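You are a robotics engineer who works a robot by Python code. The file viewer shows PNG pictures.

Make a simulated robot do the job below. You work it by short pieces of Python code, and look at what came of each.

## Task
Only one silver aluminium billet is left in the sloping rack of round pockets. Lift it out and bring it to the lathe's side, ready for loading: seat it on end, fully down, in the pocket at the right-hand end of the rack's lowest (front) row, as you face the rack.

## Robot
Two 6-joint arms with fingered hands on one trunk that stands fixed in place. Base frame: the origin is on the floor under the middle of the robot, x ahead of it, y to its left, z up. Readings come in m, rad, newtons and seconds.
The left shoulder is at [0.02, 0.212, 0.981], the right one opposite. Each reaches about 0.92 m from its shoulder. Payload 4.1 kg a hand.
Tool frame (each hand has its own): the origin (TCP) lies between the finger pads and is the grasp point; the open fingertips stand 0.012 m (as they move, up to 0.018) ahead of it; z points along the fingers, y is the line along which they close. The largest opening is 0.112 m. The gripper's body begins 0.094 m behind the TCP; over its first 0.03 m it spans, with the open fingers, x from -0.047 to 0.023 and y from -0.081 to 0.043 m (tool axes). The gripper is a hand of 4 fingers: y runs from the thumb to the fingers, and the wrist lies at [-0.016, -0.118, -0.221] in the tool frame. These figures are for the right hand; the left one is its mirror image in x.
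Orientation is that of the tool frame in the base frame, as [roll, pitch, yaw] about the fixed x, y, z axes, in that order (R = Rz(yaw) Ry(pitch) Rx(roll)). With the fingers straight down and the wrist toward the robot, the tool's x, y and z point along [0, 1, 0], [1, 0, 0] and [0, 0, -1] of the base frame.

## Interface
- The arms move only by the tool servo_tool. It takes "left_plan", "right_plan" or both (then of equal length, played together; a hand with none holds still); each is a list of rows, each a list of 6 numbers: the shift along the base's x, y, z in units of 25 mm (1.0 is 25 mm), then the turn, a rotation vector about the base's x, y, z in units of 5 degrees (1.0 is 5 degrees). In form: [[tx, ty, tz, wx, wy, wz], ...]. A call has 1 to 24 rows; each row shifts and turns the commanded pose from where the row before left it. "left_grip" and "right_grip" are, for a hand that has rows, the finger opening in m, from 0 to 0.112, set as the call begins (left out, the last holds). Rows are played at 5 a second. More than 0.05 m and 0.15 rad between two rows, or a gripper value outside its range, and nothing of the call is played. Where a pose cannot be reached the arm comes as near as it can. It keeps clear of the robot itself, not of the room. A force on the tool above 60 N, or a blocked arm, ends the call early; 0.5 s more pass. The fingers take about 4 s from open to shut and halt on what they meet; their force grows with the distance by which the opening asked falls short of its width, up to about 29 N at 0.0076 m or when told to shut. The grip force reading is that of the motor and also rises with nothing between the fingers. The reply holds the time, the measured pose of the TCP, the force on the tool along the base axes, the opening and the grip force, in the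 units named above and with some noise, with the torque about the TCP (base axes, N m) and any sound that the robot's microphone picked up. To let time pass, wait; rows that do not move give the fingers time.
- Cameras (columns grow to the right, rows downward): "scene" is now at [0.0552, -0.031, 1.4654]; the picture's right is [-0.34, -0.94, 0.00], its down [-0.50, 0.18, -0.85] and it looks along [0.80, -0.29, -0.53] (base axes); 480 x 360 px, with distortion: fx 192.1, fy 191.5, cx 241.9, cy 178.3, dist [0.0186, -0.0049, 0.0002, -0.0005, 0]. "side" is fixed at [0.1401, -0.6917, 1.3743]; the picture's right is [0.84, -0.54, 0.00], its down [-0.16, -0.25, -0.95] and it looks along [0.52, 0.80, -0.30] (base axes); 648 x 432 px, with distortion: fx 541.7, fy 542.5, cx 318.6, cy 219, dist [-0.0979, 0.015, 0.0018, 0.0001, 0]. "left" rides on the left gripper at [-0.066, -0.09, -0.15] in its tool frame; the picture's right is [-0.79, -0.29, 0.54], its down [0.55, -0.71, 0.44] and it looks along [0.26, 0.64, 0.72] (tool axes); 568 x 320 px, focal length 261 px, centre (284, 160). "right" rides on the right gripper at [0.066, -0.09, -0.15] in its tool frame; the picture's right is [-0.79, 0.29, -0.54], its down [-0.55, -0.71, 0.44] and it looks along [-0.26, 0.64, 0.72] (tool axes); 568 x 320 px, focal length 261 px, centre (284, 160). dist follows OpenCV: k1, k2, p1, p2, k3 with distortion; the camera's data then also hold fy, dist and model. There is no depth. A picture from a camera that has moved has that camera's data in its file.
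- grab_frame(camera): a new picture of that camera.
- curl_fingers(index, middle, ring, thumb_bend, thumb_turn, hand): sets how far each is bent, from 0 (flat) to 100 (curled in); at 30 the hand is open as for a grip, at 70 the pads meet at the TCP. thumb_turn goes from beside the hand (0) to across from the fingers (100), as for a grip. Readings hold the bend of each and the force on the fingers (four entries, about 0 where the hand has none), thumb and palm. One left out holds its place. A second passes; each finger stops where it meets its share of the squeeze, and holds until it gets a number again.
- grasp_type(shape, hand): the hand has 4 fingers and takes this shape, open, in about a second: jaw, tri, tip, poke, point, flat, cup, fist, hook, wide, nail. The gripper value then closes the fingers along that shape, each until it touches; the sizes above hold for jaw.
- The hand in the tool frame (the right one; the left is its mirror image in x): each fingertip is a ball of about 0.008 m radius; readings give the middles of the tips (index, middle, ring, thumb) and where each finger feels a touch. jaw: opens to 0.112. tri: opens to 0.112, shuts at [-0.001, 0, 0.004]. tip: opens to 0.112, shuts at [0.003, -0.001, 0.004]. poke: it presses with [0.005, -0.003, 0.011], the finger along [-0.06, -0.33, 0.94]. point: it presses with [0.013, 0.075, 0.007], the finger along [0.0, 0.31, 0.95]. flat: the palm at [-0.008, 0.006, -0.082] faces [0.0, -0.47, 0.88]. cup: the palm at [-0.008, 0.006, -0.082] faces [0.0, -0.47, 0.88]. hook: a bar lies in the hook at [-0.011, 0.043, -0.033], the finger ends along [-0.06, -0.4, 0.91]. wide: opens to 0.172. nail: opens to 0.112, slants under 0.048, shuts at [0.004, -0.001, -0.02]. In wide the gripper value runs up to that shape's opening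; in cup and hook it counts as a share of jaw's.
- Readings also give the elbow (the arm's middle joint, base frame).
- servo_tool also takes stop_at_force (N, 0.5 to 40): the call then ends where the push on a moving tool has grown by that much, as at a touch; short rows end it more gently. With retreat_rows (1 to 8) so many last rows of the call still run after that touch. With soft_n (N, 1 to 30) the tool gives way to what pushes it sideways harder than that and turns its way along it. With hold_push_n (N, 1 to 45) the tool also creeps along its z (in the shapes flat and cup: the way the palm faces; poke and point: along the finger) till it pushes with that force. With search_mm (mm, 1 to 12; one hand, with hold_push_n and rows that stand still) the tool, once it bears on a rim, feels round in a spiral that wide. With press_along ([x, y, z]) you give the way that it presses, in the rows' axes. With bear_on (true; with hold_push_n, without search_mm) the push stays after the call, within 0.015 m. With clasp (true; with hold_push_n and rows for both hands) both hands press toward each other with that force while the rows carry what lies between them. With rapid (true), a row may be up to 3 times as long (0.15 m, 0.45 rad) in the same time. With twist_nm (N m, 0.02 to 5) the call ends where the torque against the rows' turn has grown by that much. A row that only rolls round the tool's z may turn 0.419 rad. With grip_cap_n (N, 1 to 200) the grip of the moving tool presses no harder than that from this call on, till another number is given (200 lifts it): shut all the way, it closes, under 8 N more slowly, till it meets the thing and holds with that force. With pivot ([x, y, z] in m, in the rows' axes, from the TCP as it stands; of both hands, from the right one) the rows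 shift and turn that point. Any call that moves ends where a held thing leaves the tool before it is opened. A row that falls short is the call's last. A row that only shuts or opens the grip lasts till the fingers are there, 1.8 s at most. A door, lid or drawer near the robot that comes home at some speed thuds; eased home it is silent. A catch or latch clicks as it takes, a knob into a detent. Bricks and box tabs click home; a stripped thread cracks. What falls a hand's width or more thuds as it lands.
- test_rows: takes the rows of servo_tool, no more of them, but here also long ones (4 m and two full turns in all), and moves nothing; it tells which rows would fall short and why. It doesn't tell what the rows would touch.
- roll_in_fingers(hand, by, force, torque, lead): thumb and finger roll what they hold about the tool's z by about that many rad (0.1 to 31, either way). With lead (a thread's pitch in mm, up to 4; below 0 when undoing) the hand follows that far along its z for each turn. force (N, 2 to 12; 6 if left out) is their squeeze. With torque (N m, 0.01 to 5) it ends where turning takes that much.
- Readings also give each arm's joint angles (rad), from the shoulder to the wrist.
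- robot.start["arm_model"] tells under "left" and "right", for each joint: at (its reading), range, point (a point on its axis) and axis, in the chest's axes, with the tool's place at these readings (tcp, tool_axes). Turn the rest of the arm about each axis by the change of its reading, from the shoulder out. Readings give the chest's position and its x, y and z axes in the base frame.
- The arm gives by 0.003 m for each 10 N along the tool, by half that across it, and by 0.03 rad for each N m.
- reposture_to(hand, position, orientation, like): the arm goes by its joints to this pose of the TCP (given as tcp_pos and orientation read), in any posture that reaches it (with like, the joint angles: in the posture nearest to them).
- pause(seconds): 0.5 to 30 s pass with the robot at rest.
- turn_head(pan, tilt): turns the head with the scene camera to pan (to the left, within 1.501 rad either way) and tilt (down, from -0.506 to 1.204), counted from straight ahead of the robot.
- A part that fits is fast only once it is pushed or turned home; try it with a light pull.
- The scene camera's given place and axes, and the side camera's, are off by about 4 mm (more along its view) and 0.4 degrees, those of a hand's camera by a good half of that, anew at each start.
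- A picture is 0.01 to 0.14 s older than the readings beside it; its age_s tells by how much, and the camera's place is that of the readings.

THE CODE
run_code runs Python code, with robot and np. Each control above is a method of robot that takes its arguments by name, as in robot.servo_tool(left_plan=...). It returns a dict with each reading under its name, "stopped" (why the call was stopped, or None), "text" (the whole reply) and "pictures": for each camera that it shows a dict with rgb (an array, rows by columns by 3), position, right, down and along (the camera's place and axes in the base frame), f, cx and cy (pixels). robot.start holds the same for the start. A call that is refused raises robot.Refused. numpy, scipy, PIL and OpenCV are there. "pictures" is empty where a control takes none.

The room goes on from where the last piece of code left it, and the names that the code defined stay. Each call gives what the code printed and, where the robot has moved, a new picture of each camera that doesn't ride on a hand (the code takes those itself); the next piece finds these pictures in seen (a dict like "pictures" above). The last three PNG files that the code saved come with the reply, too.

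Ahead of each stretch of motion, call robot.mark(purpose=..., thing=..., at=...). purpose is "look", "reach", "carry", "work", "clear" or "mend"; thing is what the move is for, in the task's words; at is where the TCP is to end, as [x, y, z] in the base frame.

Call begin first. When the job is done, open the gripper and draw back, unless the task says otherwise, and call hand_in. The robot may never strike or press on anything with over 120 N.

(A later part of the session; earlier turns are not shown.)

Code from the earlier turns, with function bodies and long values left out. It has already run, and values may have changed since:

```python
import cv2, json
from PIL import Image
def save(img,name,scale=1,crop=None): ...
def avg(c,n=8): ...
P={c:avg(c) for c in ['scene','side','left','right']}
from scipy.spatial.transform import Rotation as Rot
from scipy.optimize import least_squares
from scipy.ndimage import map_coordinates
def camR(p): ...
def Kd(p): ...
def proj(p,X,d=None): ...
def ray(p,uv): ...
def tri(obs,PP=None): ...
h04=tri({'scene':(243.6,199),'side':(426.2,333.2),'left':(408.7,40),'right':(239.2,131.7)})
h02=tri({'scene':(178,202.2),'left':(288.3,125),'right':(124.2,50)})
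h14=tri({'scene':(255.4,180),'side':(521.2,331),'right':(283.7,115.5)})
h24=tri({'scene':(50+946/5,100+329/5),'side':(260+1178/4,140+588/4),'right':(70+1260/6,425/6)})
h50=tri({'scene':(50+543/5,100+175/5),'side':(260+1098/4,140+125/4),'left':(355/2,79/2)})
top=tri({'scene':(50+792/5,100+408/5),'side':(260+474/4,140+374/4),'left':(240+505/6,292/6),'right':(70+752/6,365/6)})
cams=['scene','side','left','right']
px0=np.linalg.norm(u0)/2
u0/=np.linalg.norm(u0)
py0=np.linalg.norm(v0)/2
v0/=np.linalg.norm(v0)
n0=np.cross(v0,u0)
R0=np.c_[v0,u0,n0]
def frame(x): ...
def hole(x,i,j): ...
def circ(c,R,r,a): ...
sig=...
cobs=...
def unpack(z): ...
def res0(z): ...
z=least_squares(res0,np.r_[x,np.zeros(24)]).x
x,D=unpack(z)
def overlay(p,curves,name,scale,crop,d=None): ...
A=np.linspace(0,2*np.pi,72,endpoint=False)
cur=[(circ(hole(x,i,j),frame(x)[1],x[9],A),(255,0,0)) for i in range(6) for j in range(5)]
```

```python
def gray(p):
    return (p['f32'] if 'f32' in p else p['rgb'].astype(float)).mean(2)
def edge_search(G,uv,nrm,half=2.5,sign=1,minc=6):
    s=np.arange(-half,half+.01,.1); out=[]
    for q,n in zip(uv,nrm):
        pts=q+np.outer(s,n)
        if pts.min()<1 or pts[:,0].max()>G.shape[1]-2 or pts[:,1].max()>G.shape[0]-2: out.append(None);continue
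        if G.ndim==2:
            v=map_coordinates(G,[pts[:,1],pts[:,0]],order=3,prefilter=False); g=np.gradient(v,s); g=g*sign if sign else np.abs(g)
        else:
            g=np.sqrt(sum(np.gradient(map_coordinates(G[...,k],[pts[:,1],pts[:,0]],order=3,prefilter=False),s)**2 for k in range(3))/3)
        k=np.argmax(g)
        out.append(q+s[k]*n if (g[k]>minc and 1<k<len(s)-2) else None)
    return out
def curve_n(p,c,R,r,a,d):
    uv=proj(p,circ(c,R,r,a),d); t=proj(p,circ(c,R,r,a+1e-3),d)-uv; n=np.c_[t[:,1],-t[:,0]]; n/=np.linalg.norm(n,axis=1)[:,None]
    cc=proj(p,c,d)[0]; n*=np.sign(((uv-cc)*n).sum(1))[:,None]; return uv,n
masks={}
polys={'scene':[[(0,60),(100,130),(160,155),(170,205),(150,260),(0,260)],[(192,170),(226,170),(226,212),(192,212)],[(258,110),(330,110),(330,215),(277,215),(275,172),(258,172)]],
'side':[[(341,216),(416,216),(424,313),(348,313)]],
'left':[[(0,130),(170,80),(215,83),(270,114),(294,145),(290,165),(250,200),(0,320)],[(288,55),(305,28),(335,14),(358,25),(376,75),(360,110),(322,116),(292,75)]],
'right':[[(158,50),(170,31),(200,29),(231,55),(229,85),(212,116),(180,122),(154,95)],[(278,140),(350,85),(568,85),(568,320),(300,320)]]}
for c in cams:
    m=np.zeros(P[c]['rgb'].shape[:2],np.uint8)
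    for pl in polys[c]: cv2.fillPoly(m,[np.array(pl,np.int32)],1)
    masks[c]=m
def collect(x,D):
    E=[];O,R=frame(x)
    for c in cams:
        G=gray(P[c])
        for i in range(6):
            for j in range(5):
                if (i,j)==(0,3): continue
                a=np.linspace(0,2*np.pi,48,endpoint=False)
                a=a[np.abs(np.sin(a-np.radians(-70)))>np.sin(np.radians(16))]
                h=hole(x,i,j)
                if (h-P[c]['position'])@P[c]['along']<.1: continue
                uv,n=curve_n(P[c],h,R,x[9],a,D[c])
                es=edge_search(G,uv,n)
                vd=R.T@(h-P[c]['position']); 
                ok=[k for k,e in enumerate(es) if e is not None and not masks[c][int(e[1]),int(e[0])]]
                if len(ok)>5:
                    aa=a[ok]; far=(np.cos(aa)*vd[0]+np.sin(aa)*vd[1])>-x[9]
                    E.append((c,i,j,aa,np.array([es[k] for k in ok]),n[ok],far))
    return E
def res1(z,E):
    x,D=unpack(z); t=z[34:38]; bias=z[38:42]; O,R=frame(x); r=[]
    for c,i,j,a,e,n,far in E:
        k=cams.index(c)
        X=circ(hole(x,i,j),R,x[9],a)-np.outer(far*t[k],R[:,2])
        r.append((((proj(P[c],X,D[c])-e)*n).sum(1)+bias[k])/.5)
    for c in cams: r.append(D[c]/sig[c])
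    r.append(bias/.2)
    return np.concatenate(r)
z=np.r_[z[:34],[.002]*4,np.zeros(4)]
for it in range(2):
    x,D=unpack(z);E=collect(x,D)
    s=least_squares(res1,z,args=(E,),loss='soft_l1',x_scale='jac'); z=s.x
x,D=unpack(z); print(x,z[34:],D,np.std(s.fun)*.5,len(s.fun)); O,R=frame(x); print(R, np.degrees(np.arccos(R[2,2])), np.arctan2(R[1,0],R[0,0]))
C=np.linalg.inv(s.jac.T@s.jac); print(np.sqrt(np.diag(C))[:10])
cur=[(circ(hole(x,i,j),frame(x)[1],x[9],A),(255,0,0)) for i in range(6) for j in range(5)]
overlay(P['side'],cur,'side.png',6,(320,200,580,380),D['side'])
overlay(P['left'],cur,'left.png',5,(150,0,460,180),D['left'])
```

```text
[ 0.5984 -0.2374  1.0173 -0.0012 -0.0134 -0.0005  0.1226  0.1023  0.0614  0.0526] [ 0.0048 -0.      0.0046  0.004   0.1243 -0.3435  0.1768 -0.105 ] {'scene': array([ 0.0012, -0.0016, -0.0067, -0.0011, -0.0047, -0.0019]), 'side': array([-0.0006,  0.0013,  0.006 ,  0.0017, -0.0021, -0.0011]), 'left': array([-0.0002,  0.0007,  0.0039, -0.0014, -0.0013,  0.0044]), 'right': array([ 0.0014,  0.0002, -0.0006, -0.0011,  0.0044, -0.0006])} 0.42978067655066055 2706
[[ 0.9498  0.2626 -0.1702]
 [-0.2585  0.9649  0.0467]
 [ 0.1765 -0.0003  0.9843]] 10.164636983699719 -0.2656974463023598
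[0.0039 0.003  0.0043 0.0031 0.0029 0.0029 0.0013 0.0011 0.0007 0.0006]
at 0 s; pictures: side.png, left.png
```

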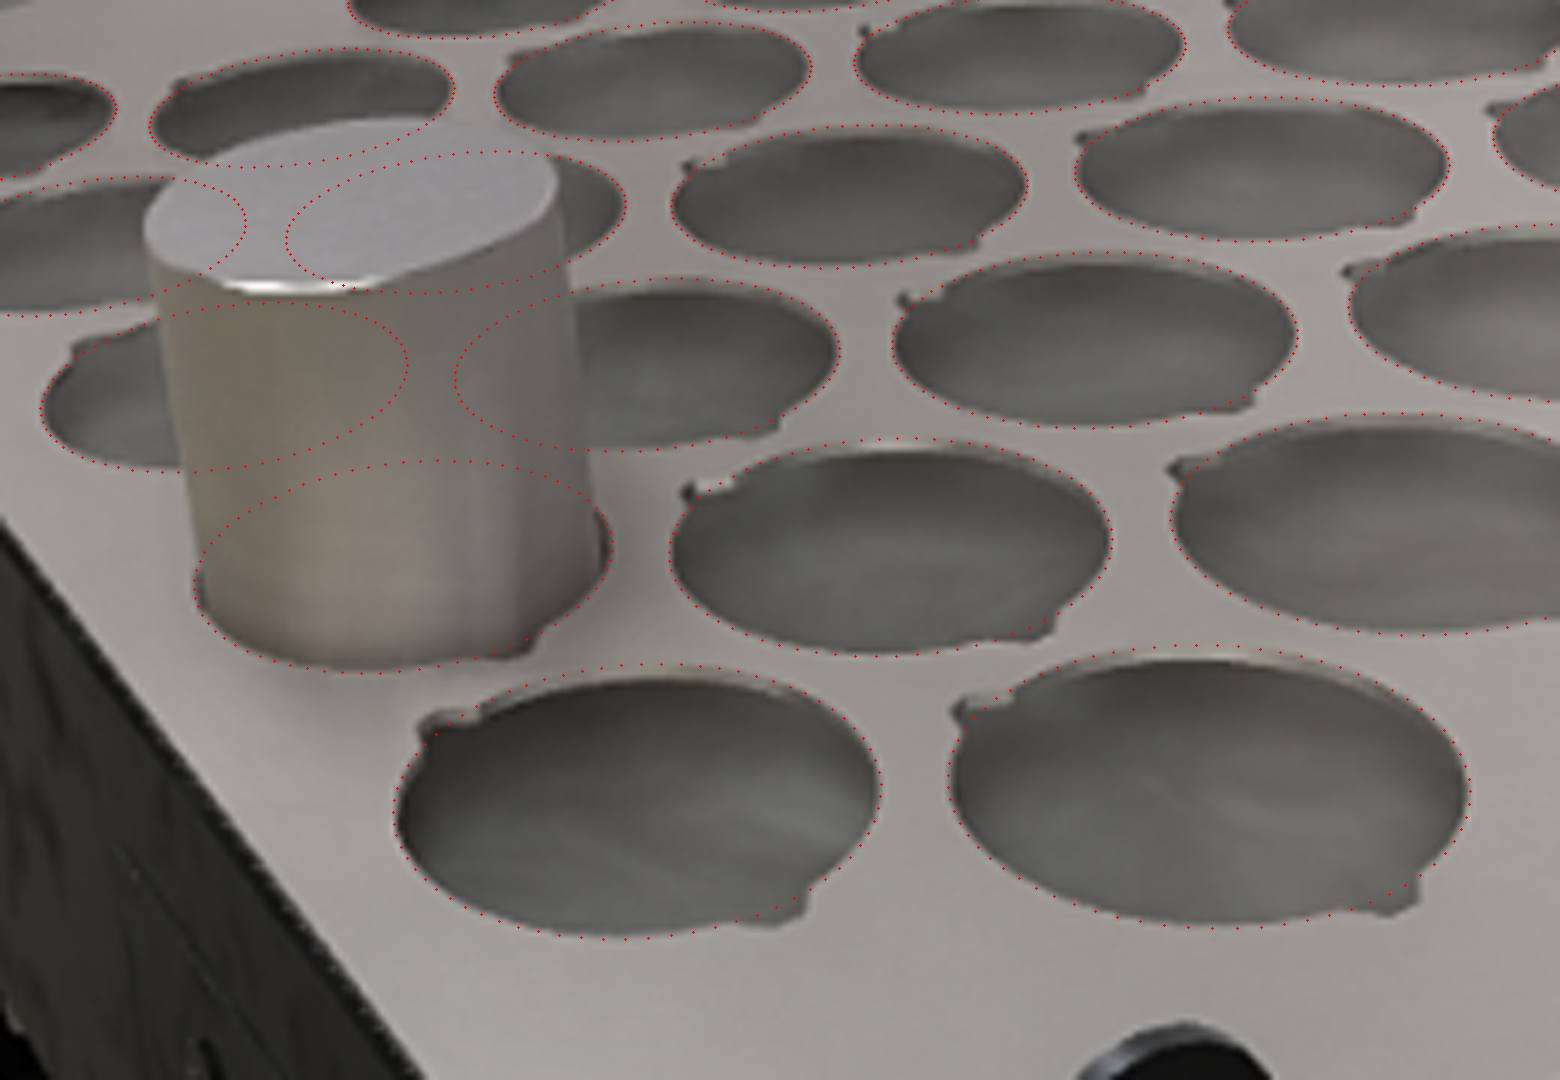

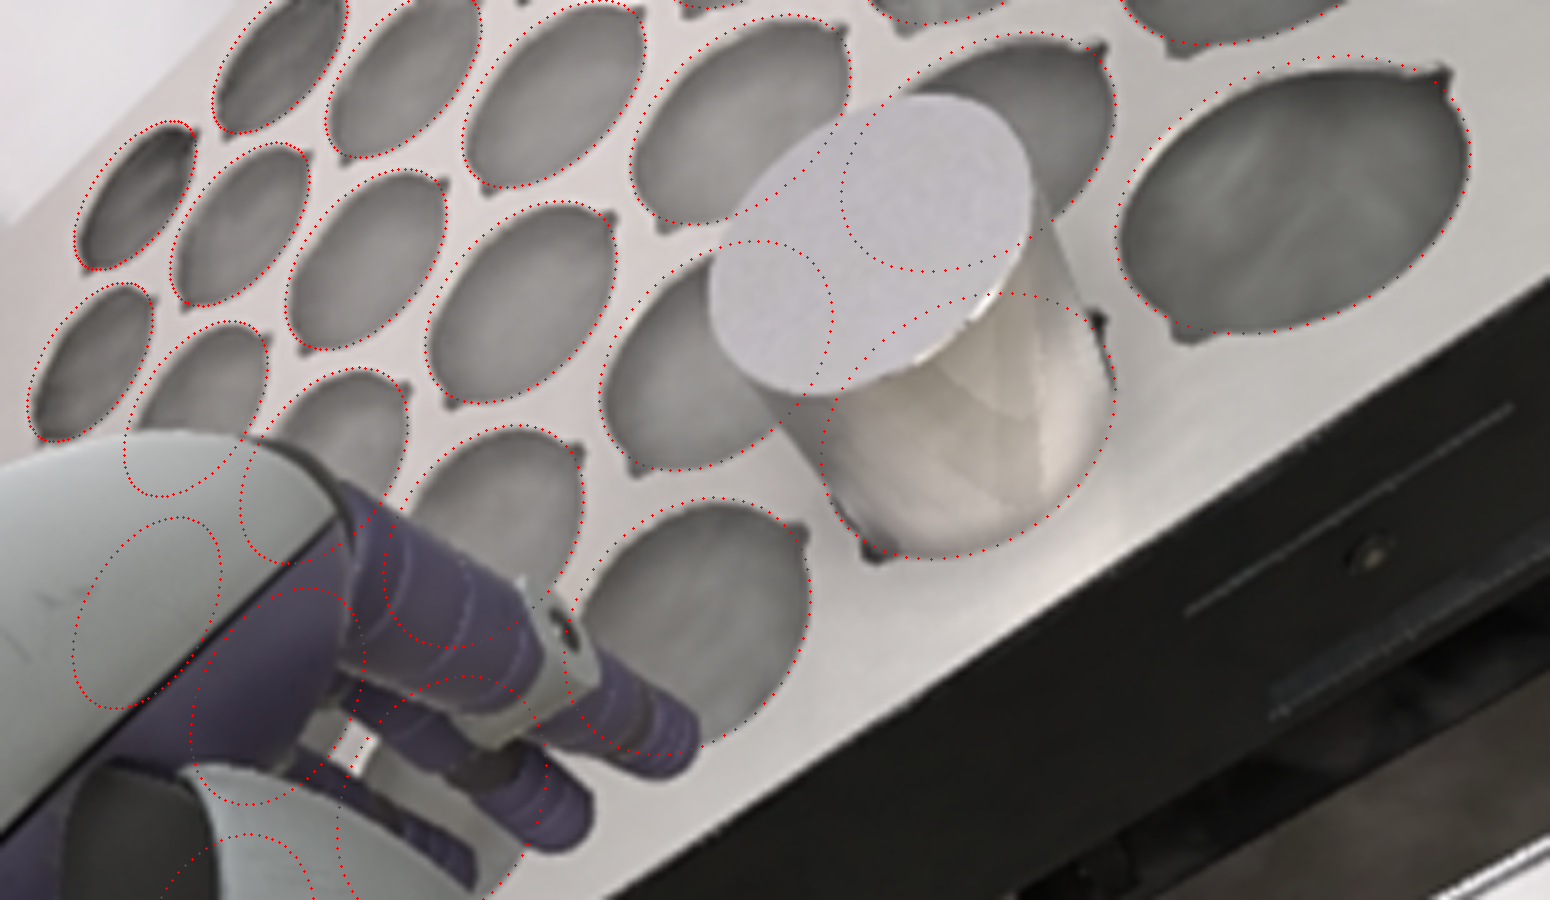

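```python
O,R=frame(x); RK=R.copy(); N=R[:,2]; H3=hole(x,0,3); H4=hole(x,0,4)
def fit_top(PP,DD,b,cs,its=3,a=None,halfs=(3,2,1.5),free_axis=True,mask=None):
    a=np.linspace(0,2*np.pi,60,endpoint=False) if a is None else a
    for it in range(its):
        E=[];Rb=Rot.from_rotvec(RK@np.r_[b[3:5],0]).as_matrix()@RK
        for c in cs:
            uv,n=curve_n(PP[c],b[:3],Rb,b[5],a,DD[c]); es=edge_search(PP[c]['f32'],uv,n,half=halfs[it],sign=0,minc=3)
            ok=[k for k,e in enumerate(es) if e is not None]
            E.append((c,a[ok],np.array([es[k] for k in ok]),n[ok]))
        def rs(b):
            Rb=Rot.from_rotvec(RK@np.r_[b[3:5],0]).as_matrix()@RK
            return np.concatenate([((proj(PP[c],circ(b[:3],Rb,b[5],aa),DD[c])-e)*n).sum(1)/.4 for c,aa,e,n in E]+[b[3:5]*(0 if free_axis else 1e4)])
        s=least_squares(rs,b,loss='soft_l1',x_scale='jac'); b=s.x
    return b,np.std(s.fun)*.4
b,e=fit_top(P,D,np.r_[top[0]+[.002,0,.002],0,0,.05],cams); print(b,e,RK.T@(b[:3]-H3),H3,H4)
T0=b[:3].copy()
cur=[(circ(b[:3],RK,b[5],A),(255,0,0)),(circ(b[:3]-N*(N@(b[:3]-H3)),RK,.05,A),(0,255,0)),(circ(b[:3]-N*.05,RK,.05,A),(0,255,0))]
overlay(P['side'],cur,'side.png',9,(330,205,440,320),D['side'])
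overlay(P['left'],cur,'left.png',9,(280,5,390,120),D['left'])
overlay(P['right'],cur,'right.png',9,(140,20,250,130),D['right'])
```

```text
[ 0.6126 -0.1141  1.1148  0.0096 -0.0087  0.0495] 0.44858850521620797 [-0.0011  0.      0.0994] [ 0.6306 -0.119   1.0172] [ 0.5984 -0.2374  1.0173]
at 0 s; pictures: side.png, left.png, right.png
```

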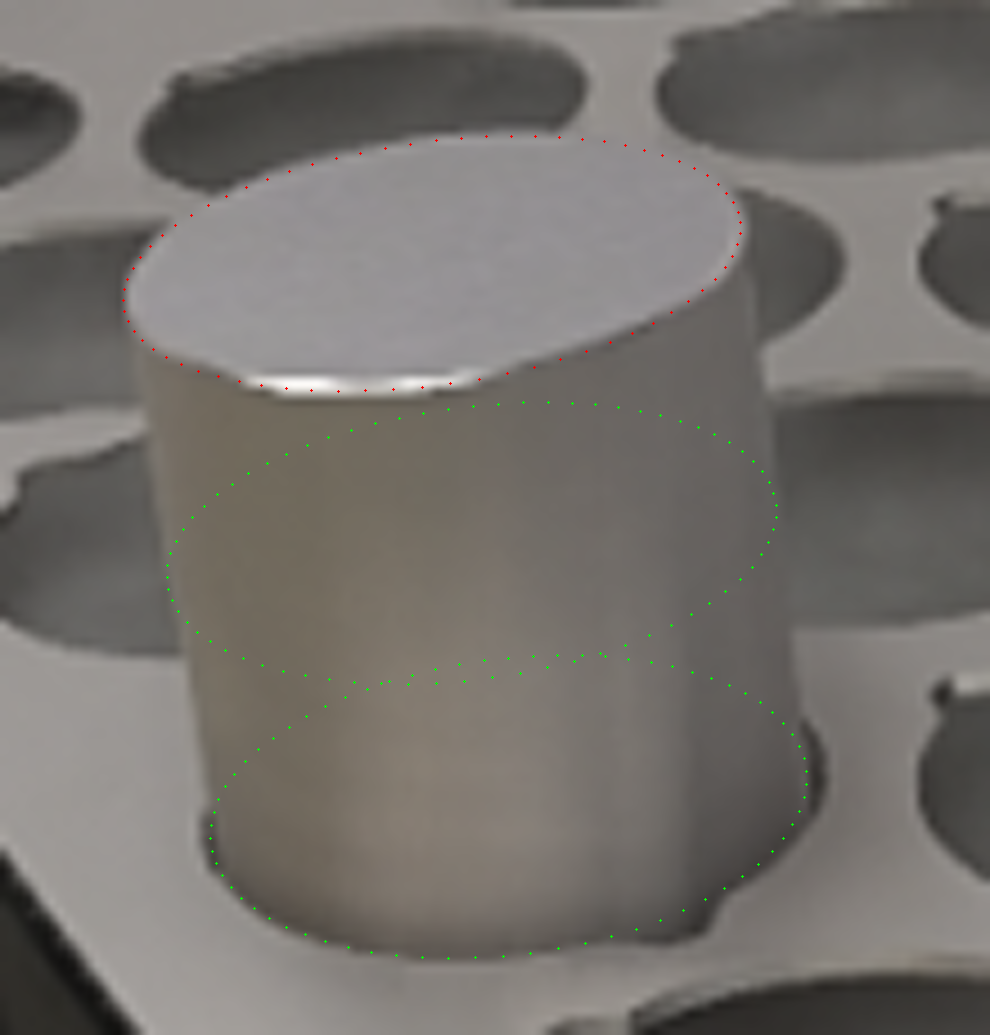

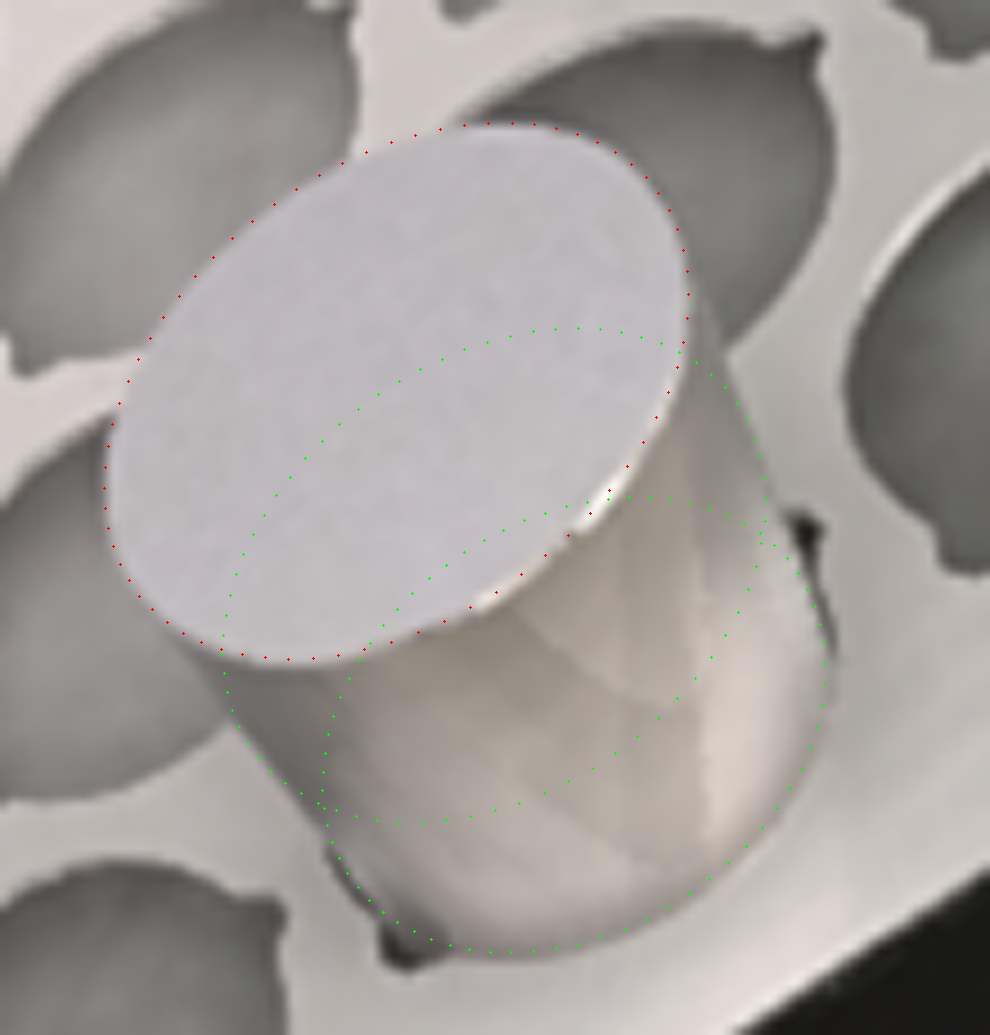

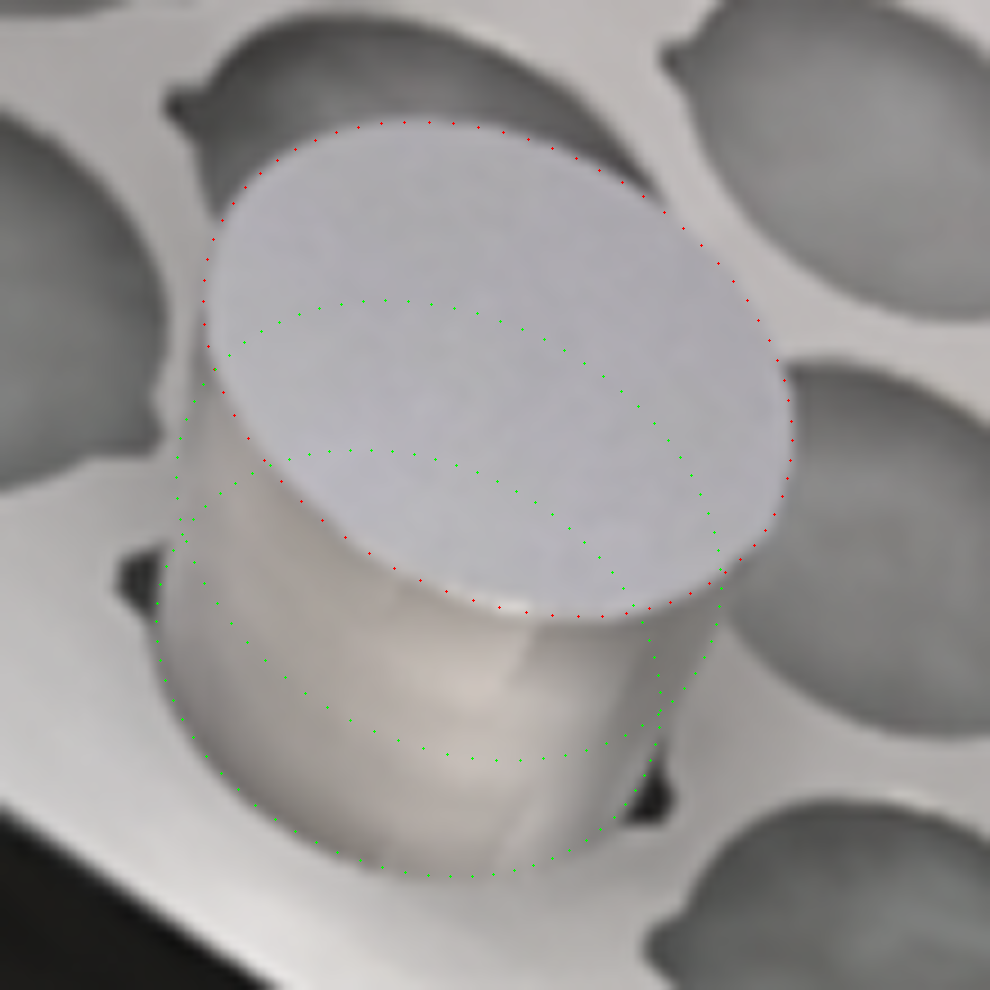

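```python
S=robot.start
def pose(r,h='right'): return np.array(r[h+'_tcp_pos']),Rot.from_euler('xyz',r[h+'_orientation']).as_matrix()
p0,Rt0=pose(S)
cur=[]
for zz in np.arange(-.1,.021,.02):
    cur.append((p0+(Rt0@np.array([[0,yy,zz] for yy in np.arange(-.08,.081,.002)]).T).T,(255,0,0) if abs(zz)>1e-6 else (255,255,0)))
for yy in [-.0508,0,.0508]:
    cur.append((p0+(Rt0@np.array([[0,yy,zz] for zz in np.arange(-.1,.021,.002)]).T).T,(0,255,0)))
for t in S['right_fingertips']:
    cur.append((circ(p0+Rt0@np.array(t),Rt0[:,[1,2,0]],.008,A),(0,255,255)))
overlay(P['side'],cur,'side.png',6,(100,0,330,200),D['side'])
```

```text
at 0 s; pictures: side.png
```

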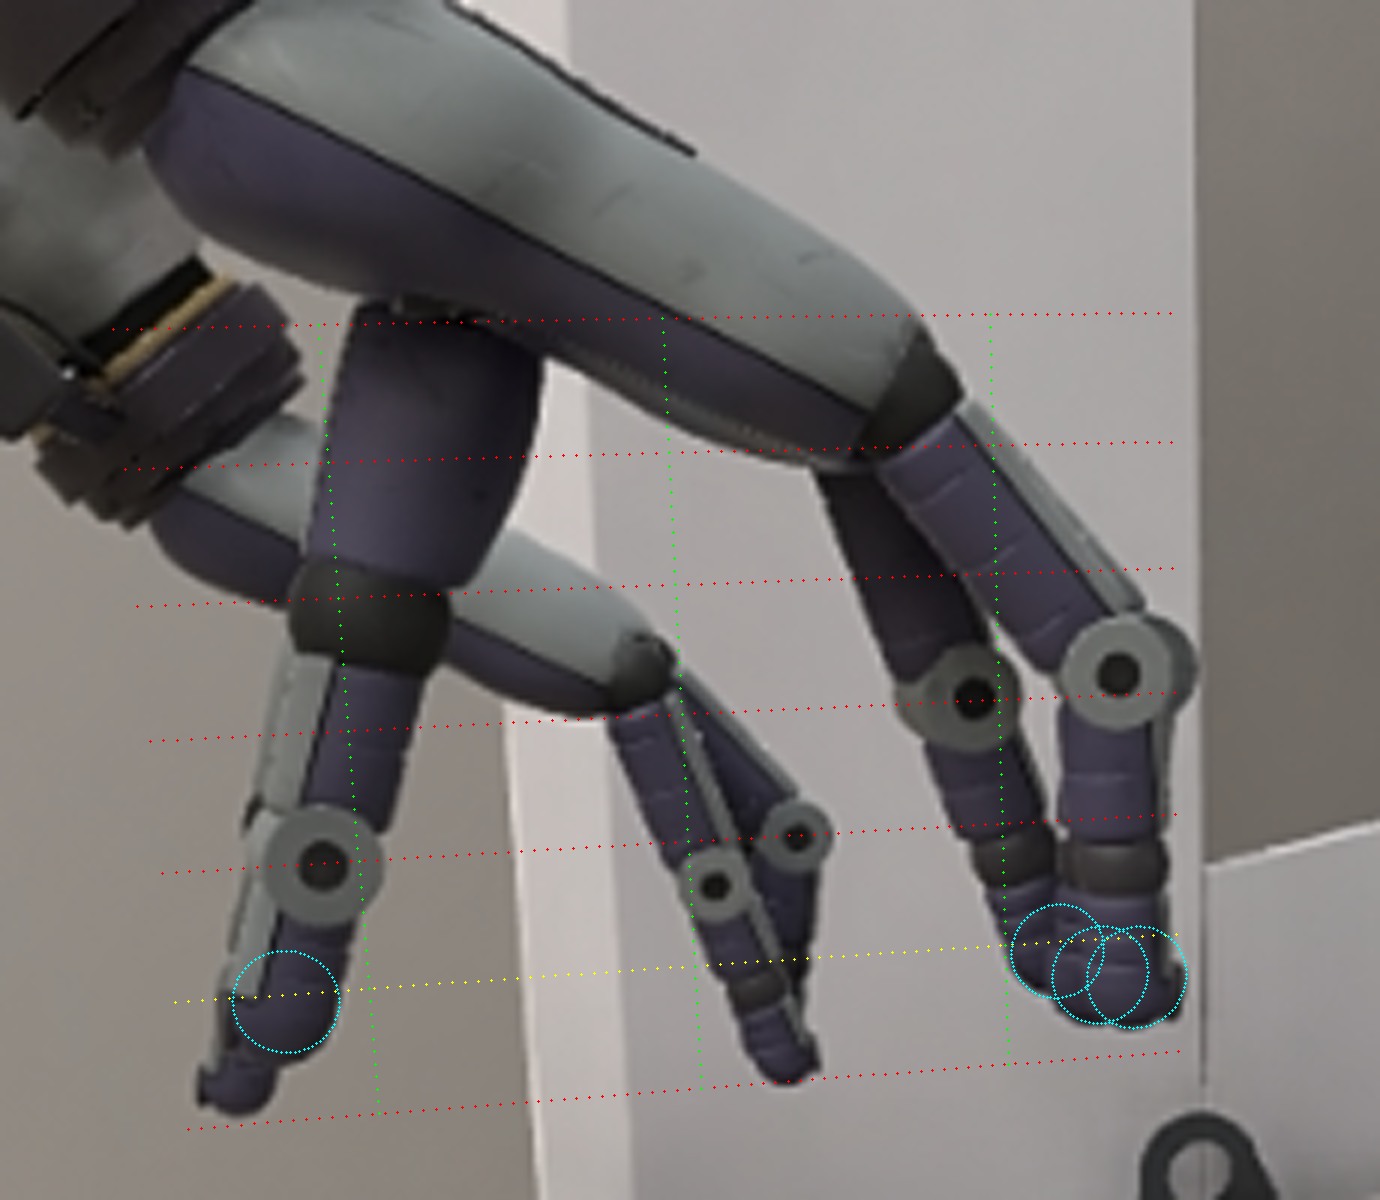

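```python
V,U=RK[:,0],RK[:,1]
def Rgrasp(yaw,tilt):
    Rb=np.c_[U,V,-N]
    Rb=Rot.from_rotvec(N*np.radians(yaw)).as_matrix()@Rb
    return Rb@Rot.from_rotvec([-np.radians(tilt),0,0]).as_matrix()
Rg=Rgrasp(20,6); print(Rg)
ctool=np.array([-.002,.009,-.036])
pg=T0-Rg@ctool; print(pg)
def rows_from(ps,Rs):
    return [list(np.r_[(ps[i+1]-ps[i])/.025,Rot.from_matrix(Rs[i+1]@Rs[i].T).as_rotvec()/np.radians(5)]) for i in range(len(ps)-1)]
def ease(n): 
    s=np.linspace(0,1,n+1); return 3*s**2-2*s**3
def bez(cp,s):
    cp=[np.array(c,float) for c in cp]
    while len(cp)>1: cp=[(1-s)*a+s*b for a,b in zip(cp,cp[1:])]
    return cp[0]
def slerp(Ra,Rb,s): return Rot.from_rotvec(Rot.from_matrix(Rb@Ra.T).as_rotvec()*s).as_matrix()@Ra
ppre=pg+N*.06
dl=H4-H3
ps=[p0,ppre,pg,pg+N*.07,pg+N*.07+dl,pg+dl,pg+dl+N*.1]; Rs=[Rt0]+[Rg]*6
print(robot.test_rows(right_plan=rows_from(ps,Rs))['text'])
ss=ease(14); cp=[p0,p0+[.12,0,0],ppre+N*.07-U*.01,ppre]
app=rows_from([bez(cp,s) for s in ss],[slerp(Rt0,Rg,min(1,s*1.1)) for s in ss])
print(np.array(app))
print(robot.test_rows(right_plan=app)['text'])
```

```text
[[-0.078   0.9591  0.2719]
 [ 0.9951  0.0915 -0.0373]
 [-0.0607  0.2677 -0.9616]]
[ 0.6136 -0.1143  1.0777]
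every row is in reach
right fingertips at the last pose, as now bent (base frame): [[0.624, -0.209, 1.188], [0.627, -0.232, 1.19], [0.628, -0.255, 1.195], [0.503, -0.233, 1.157]]
[[ 0.2102  0.0022 -0.0016 -0.0156 -0.0491  0.0616]
 [ 0.5916  0.0291 -0.0209 -0.0437 -0.1374  0.1724]
 [ 0.9127  0.1052 -0.0776 -0.0671 -0.211   0.2647]
 [ 1.1637  0.227  -0.175  -0.0858 -0.2698  0.3386]
 [ 1.3286  0.3687 -0.3023 -0.0999 -0.314   0.394 ]
 [ 1.3924  0.4946 -0.4401 -0.1092 -0.3434  0.4309]
 [ 1.3489  0.5719 -0.566  -0.1139 -0.3581  0.4494]
 [ 1.2056  0.5806 -0.6596 -0.1139 -0.3581  0.4494]
 [ 0.9858  0.5192 -0.7057 -0.1092 -0.3434  0.4309]
 [ 0.7262  0.4052 -0.6959 -0.0999 -0.314   0.394 ]
 [ 0.4701  0.269  -0.6282 -0.0858 -0.2698  0.3386]
 [ 0.2571  0.1449 -0.506  -0.0291 -0.0914  0.1147]
 [ 0.1112  0.0582 -0.3347  0.      0.      0.    ]
 [ 0.0285  0.0132 -0.1203  0.      0.      0.    ]]
every row is in reach
right fingertips at the last pose, as now bent (base frame): [[0.663, -0.093, 1.149], [0.666, -0.115, 1.151], [0.667, -0.138, 1.156], [0.542, -0.116, 1.118]]
at 0 s; pictures: scene, side
```

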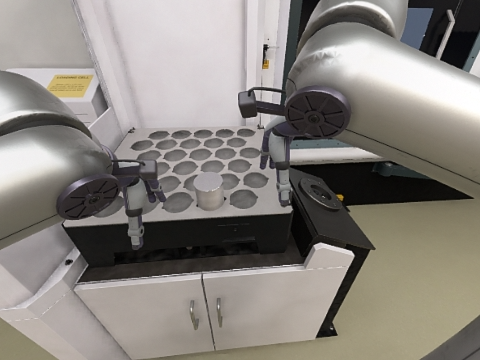

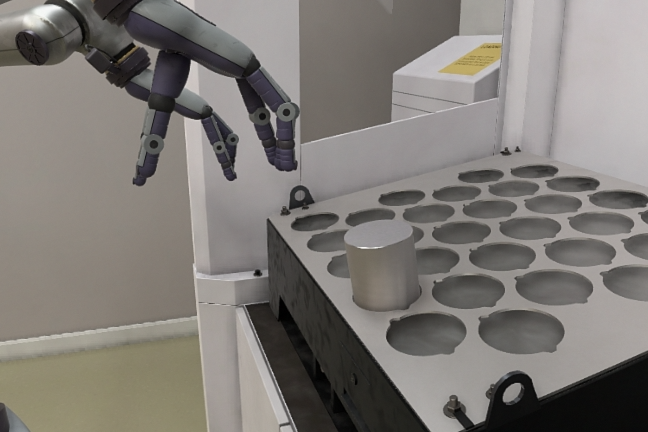

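```python
def show(r):
    print('t',r['t'],'stopped',r['stopped'])
    for k in r:
        if k.startswith('right_') or 'sound' in k: print(' ',k,r[k])
    p,Rm=pose(r); print('  tcp in rack frame from grasp pose',RK.T@(p-pg),'rot err (tool axes, deg)',np.degrees(Rot.from_matrix(Rg.T@Rm).as_rotvec()))
robot.mark(purpose='reach',thing='silver aluminium billet',at=[float(v) for v in pg])
r=robot.grasp_type(shape='wide',hand='right'); show(r)
Pw=avg('side',3); save(Pw['rgb'],'wide.png',4,(60,0,380,220))
r=robot.servo_tool(right_plan=app,right_grip=0.15); show(r)
Q={c:avg(c,4) for c in cams}
cur=[(circ(T0,RK,.0495,A),(255,0,0)),(circ(H4,RK,x[9],A),(255,0,0)),(circ(H3,RK,x[9],A),(255,0,0))]
overlay(Q['right'],cur,'right.png',2,(0,0,568,320),D['right'])
overlay(Q['side'],cur,'side.png',4,(220,60,520,340),D['side'])
```

```text
t 0.9 stopped None
  right_tcp_pos [0.3351, -0.2062, 1.2676]
  right_orientation [-3.141, -0.001, 1.32]
  right_ft_force [0.1, -1.1, 0.0]
  right_ft_torque [-0.01, -0.02, -0.03]
  right_finger_gap 0.1694
  right_grasp_force 0.0
  right_shape wide
  right_bend [13.0, 16.0, 12.0, 0.0, 100.0]
  right_finger forces [0.0, 0.1, 0.1, 0.1, 0.0, 0.0]
  right_fingertips [[0.0151, 0.0922, -0.018], [-0.0117, 0.0912, -0.0156], [-0.0366, 0.0925, -0.0198], [0.0024, -0.0919, -0.0165]]
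  right_joint angles [-0.937, -0.108, 0.0, 1.623, -0.796, 1.597, 1.037]
  right_elbow [0.019, -0.3432, 1.3302]
  tcp in rack frame from grasp pose [-0.2073 -0.1619  0.23  ] rot err (tool axes, deg) [16.0076  0.9287 19.2118]
t 4.0 stopped None
  right_tcp_pos [0.6034, -0.109, 1.1361]
  right_orientation [2.869, 0.062, 1.647]
  right_ft_force [0.0, -0.4, 0.6]
  right_ft_torque [0.0, -0.01, -0.05]
  right_finger_gap 0.1506
  right_grasp_force 0.0
  right_shape wide
  right_bend [20.0, 20.0, 19.0, 0.0, 100.0]
  right_finger forces [0.0, 0.1, 0.1, 0.1, 0.0, 0.0]
  right_fingertips [[0.0138, 0.0824, -0.0085], [-0.0111, 0.0823, -0.0091], [-0.0352, 0.0835, -0.0132], [0.0004, -0.0837, -0.0099]]
  right_joint angles [-0.494, 0.349, 0.0, 1.712, -1.185, 0.623, 1.068]
  right_elbow [0.1652, -0.2553, 1.3256]
  tcp in rack frame from grasp pose [-0.0008  0.0024  0.0595] rot err (tool axes, deg) [-0.0542 -0.1034  0.0934]
at 4 s; pictures: scene, side, wide.png, right.png, side.png
```

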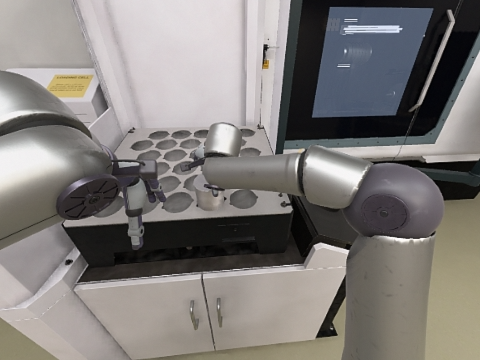

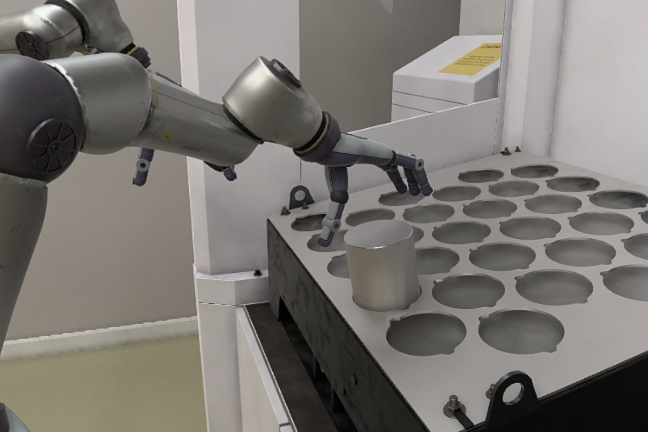

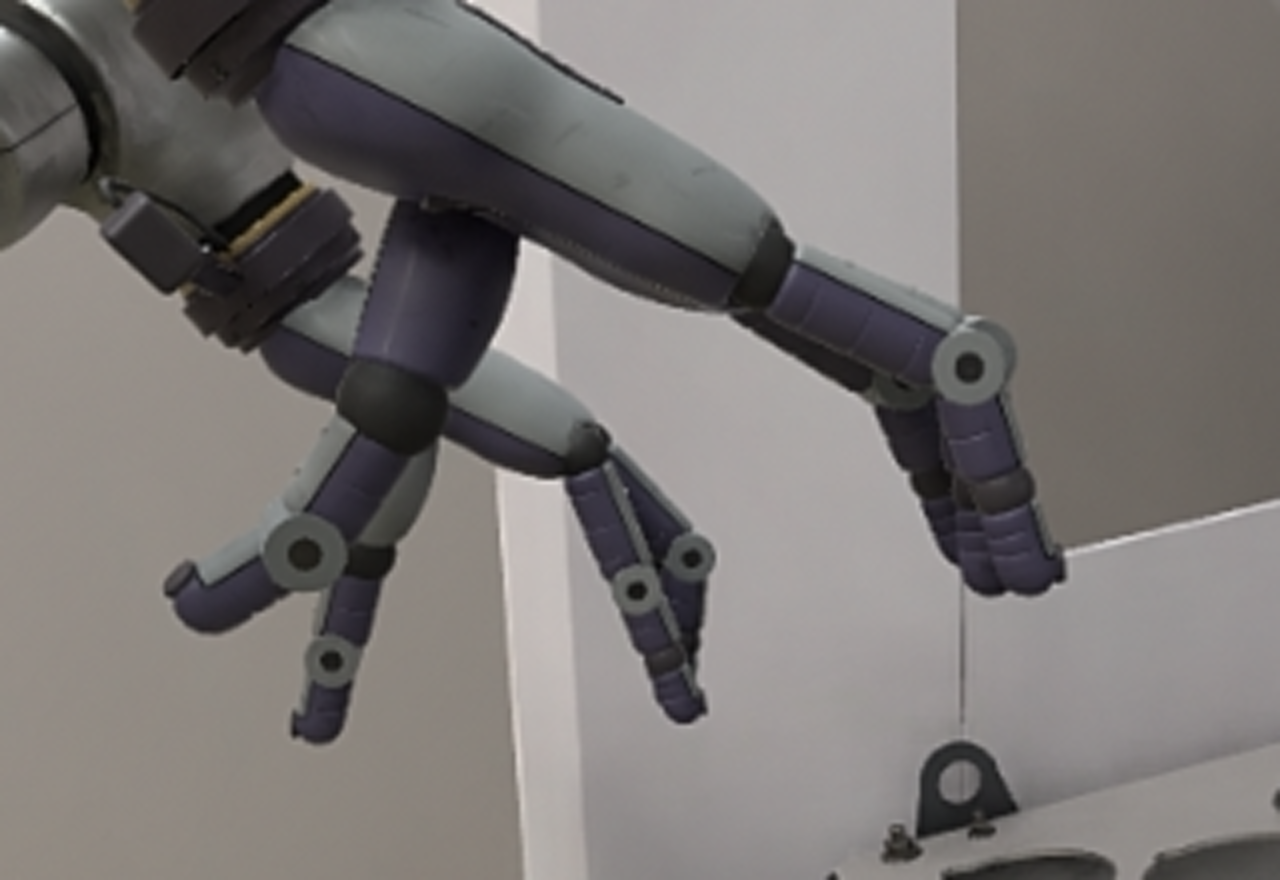

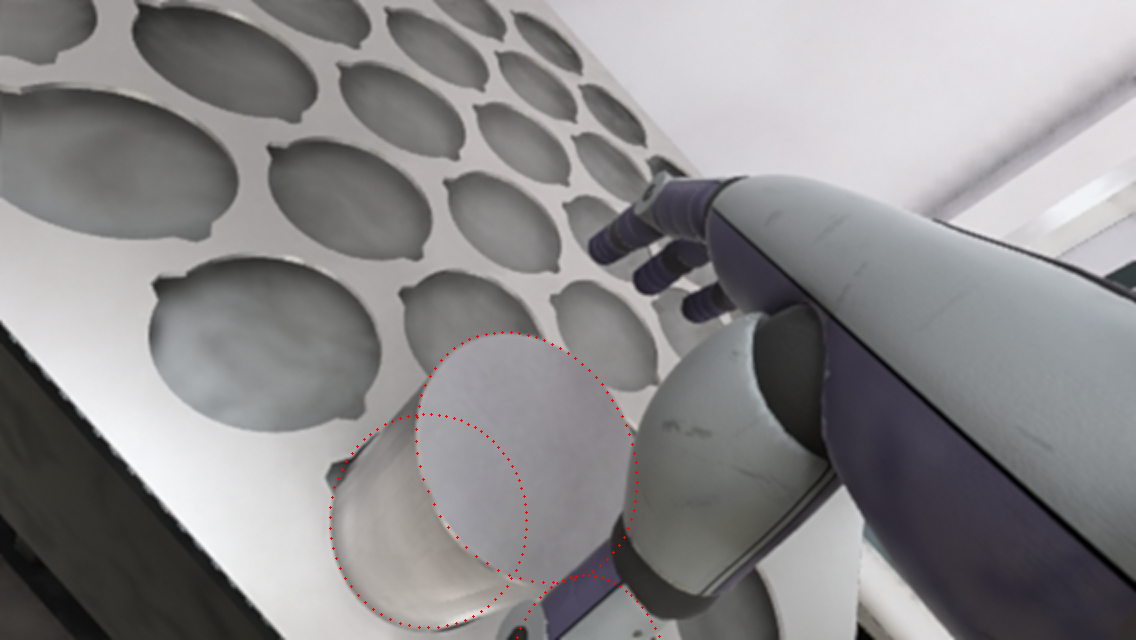

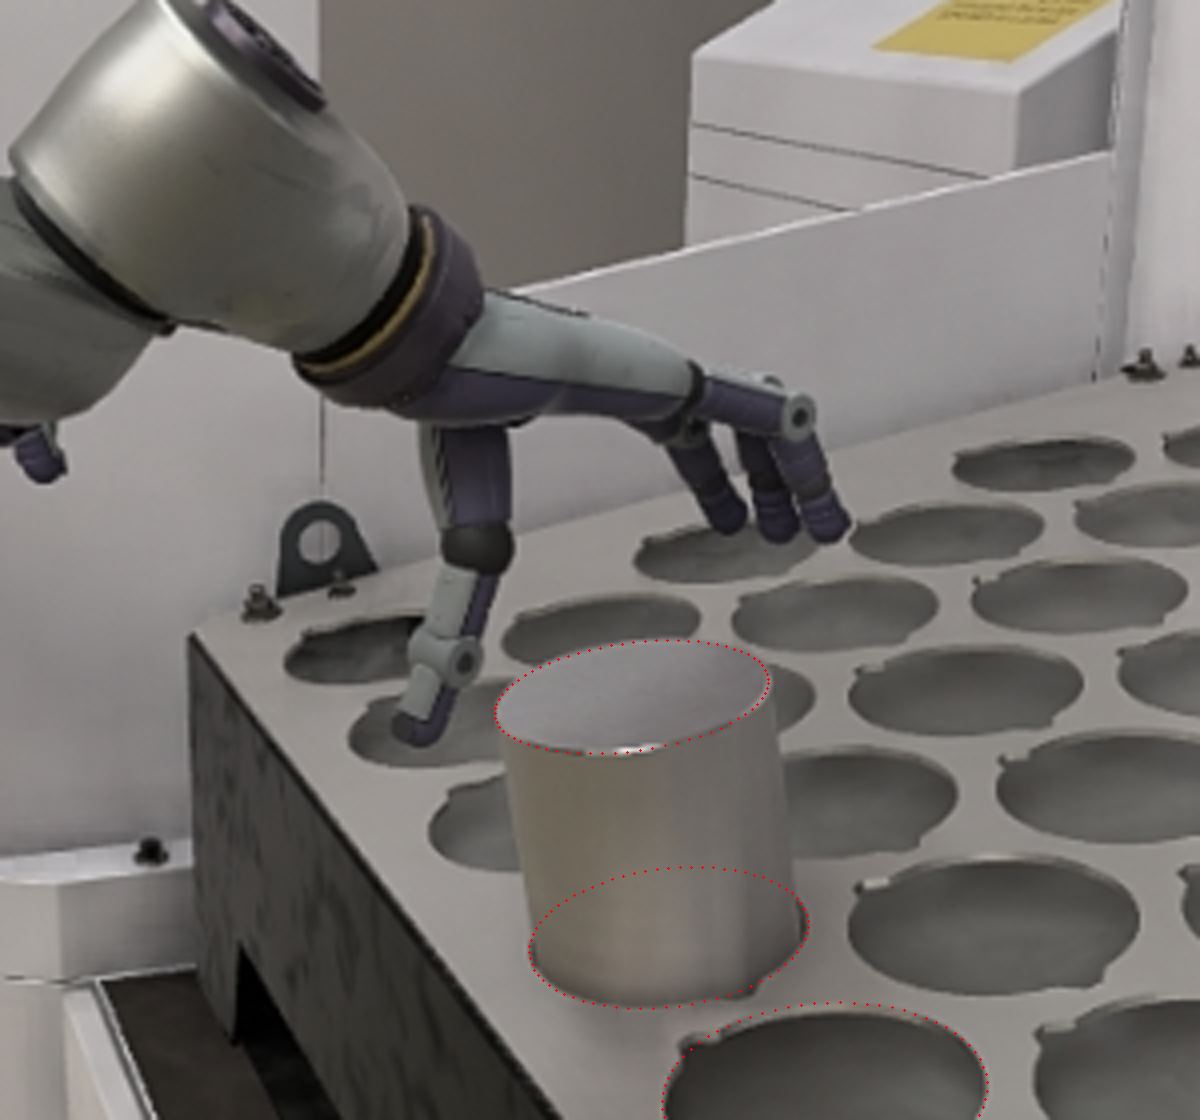

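```python
def rayD(p,uv,d):
    K,Dd=Kd(p); q=cv2.undistortPoints(np.array([[uv]],float),K,Dd)[0,0]
    Rc=camR(p); c=np.array(p['position'])+Rc.T@d[:3]; Rc=Rot.from_rotvec(d[3:6]).as_matrix()@Rc
    v=Rc.T@np.array([q[0],q[1],1]); return c,v/np.linalg.norm(v)
def on_tool_x(p,uv,d,pt,Rt,xx):
    o,v=rayD(p,uv,d); o=Rt.T@(o-pt); v=Rt.T@v; return o+v*(xx-o[0])/v[0]
def c2(u,v,s,x0,y0): return ((u+.5)/s-.5+x0,(v+.5)/s-.5+y0)
print('jaw')
for nme,u,v,xx in [('thMCP',372,618,0),('thIP',322,866,-.01),('idxPIP',972,697,.002),('idxDIP',1013,858,.012),('ringMCP',912,400,-.04),('ringPIP',1118,672,-.044),('ringDIP',1113,868,-.034),('ringtip',1128,978,-.034)]:
    print(nme,on_tool_x(P['side'],c2(u,v,6,100,0),D['side'],p0,Rt0,xx))
print('wide')
for nme,u,v,xx in [('thMCP',393,405,0),('thIP',303,551,-.009),('idxPIP',900,378,.003),('idxDIP',938,482,.014),('ringPIP',968,368,-.045),('ringDIP',1002,490,-.036),('ringtip',1028,562,-.0366)]:
    print(nme,on_tool_x(P['side'],c2(u,v,4,60,0),D['side'],p0,Rt0,xx))
p1,Rt1=pose(r); print('0.15')
for nme,u,v,xx in [('thMCP',477,545,0),('thIP',464,660,-.01),('idxPIP',688,430,.003),('ringPIP',797,416,-.045),('ringtip',826,520,-.035),('midtip',778,522,-.011),('idxtip',727,514,.0138)]:
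    print(nme,on_tool_x(Q['side'],c2(u,v,4,220,60),D['side'],p1,Rt1,xx))
cur=[]
for t in r['right_fingertips']:
    cur.append((circ(p1+Rt1@np.array(t),camR(Q['side']).T,.008,A),(0,255,255)))
overlay(Q['side'],cur,'side.png',9,(300,120,450,260),D['side'])
save(Q['left']['rgb'],'left.png',2)
```

```text
jaw
thMCP [ 0.     -0.046  -0.0568]
thIP [-0.01   -0.0565 -0.0212]
idxPIP [ 0.002   0.0469 -0.0404]
idxDIP [ 0.012   0.0553 -0.0122]
ringMCP [-0.04    0.0299 -0.0885]
ringPIP [-0.044   0.0588 -0.0488]
ringDIP [-0.034   0.0602 -0.0178]
ringtip [-0.034   0.0623 -0.0004]
wide
thMCP [ 0.     -0.0492 -0.0584]
thIP [-0.009  -0.0716 -0.0279]
idxPIP [ 0.003   0.0704 -0.0602]
idxDIP [ 0.014   0.0828 -0.0331]
ringPIP [-0.045   0.0732 -0.066 ]
ringDIP [-0.036   0.0839 -0.0374]
ringtip [-0.0366  0.09   -0.0204]
0.15
thMCP [ 0.     -0.0428 -0.0567]
thIP [-0.01   -0.0668 -0.0269]
idxPIP [ 0.003   0.0625 -0.0539]
ringPIP [-0.045   0.0703 -0.0616]
ringtip [-0.035   0.0845 -0.0137]
midtip [-0.011   0.0838 -0.0094]
idxtip [ 0.0138  0.0823 -0.0095]
at 4 s; pictures: side.png, left.png
```

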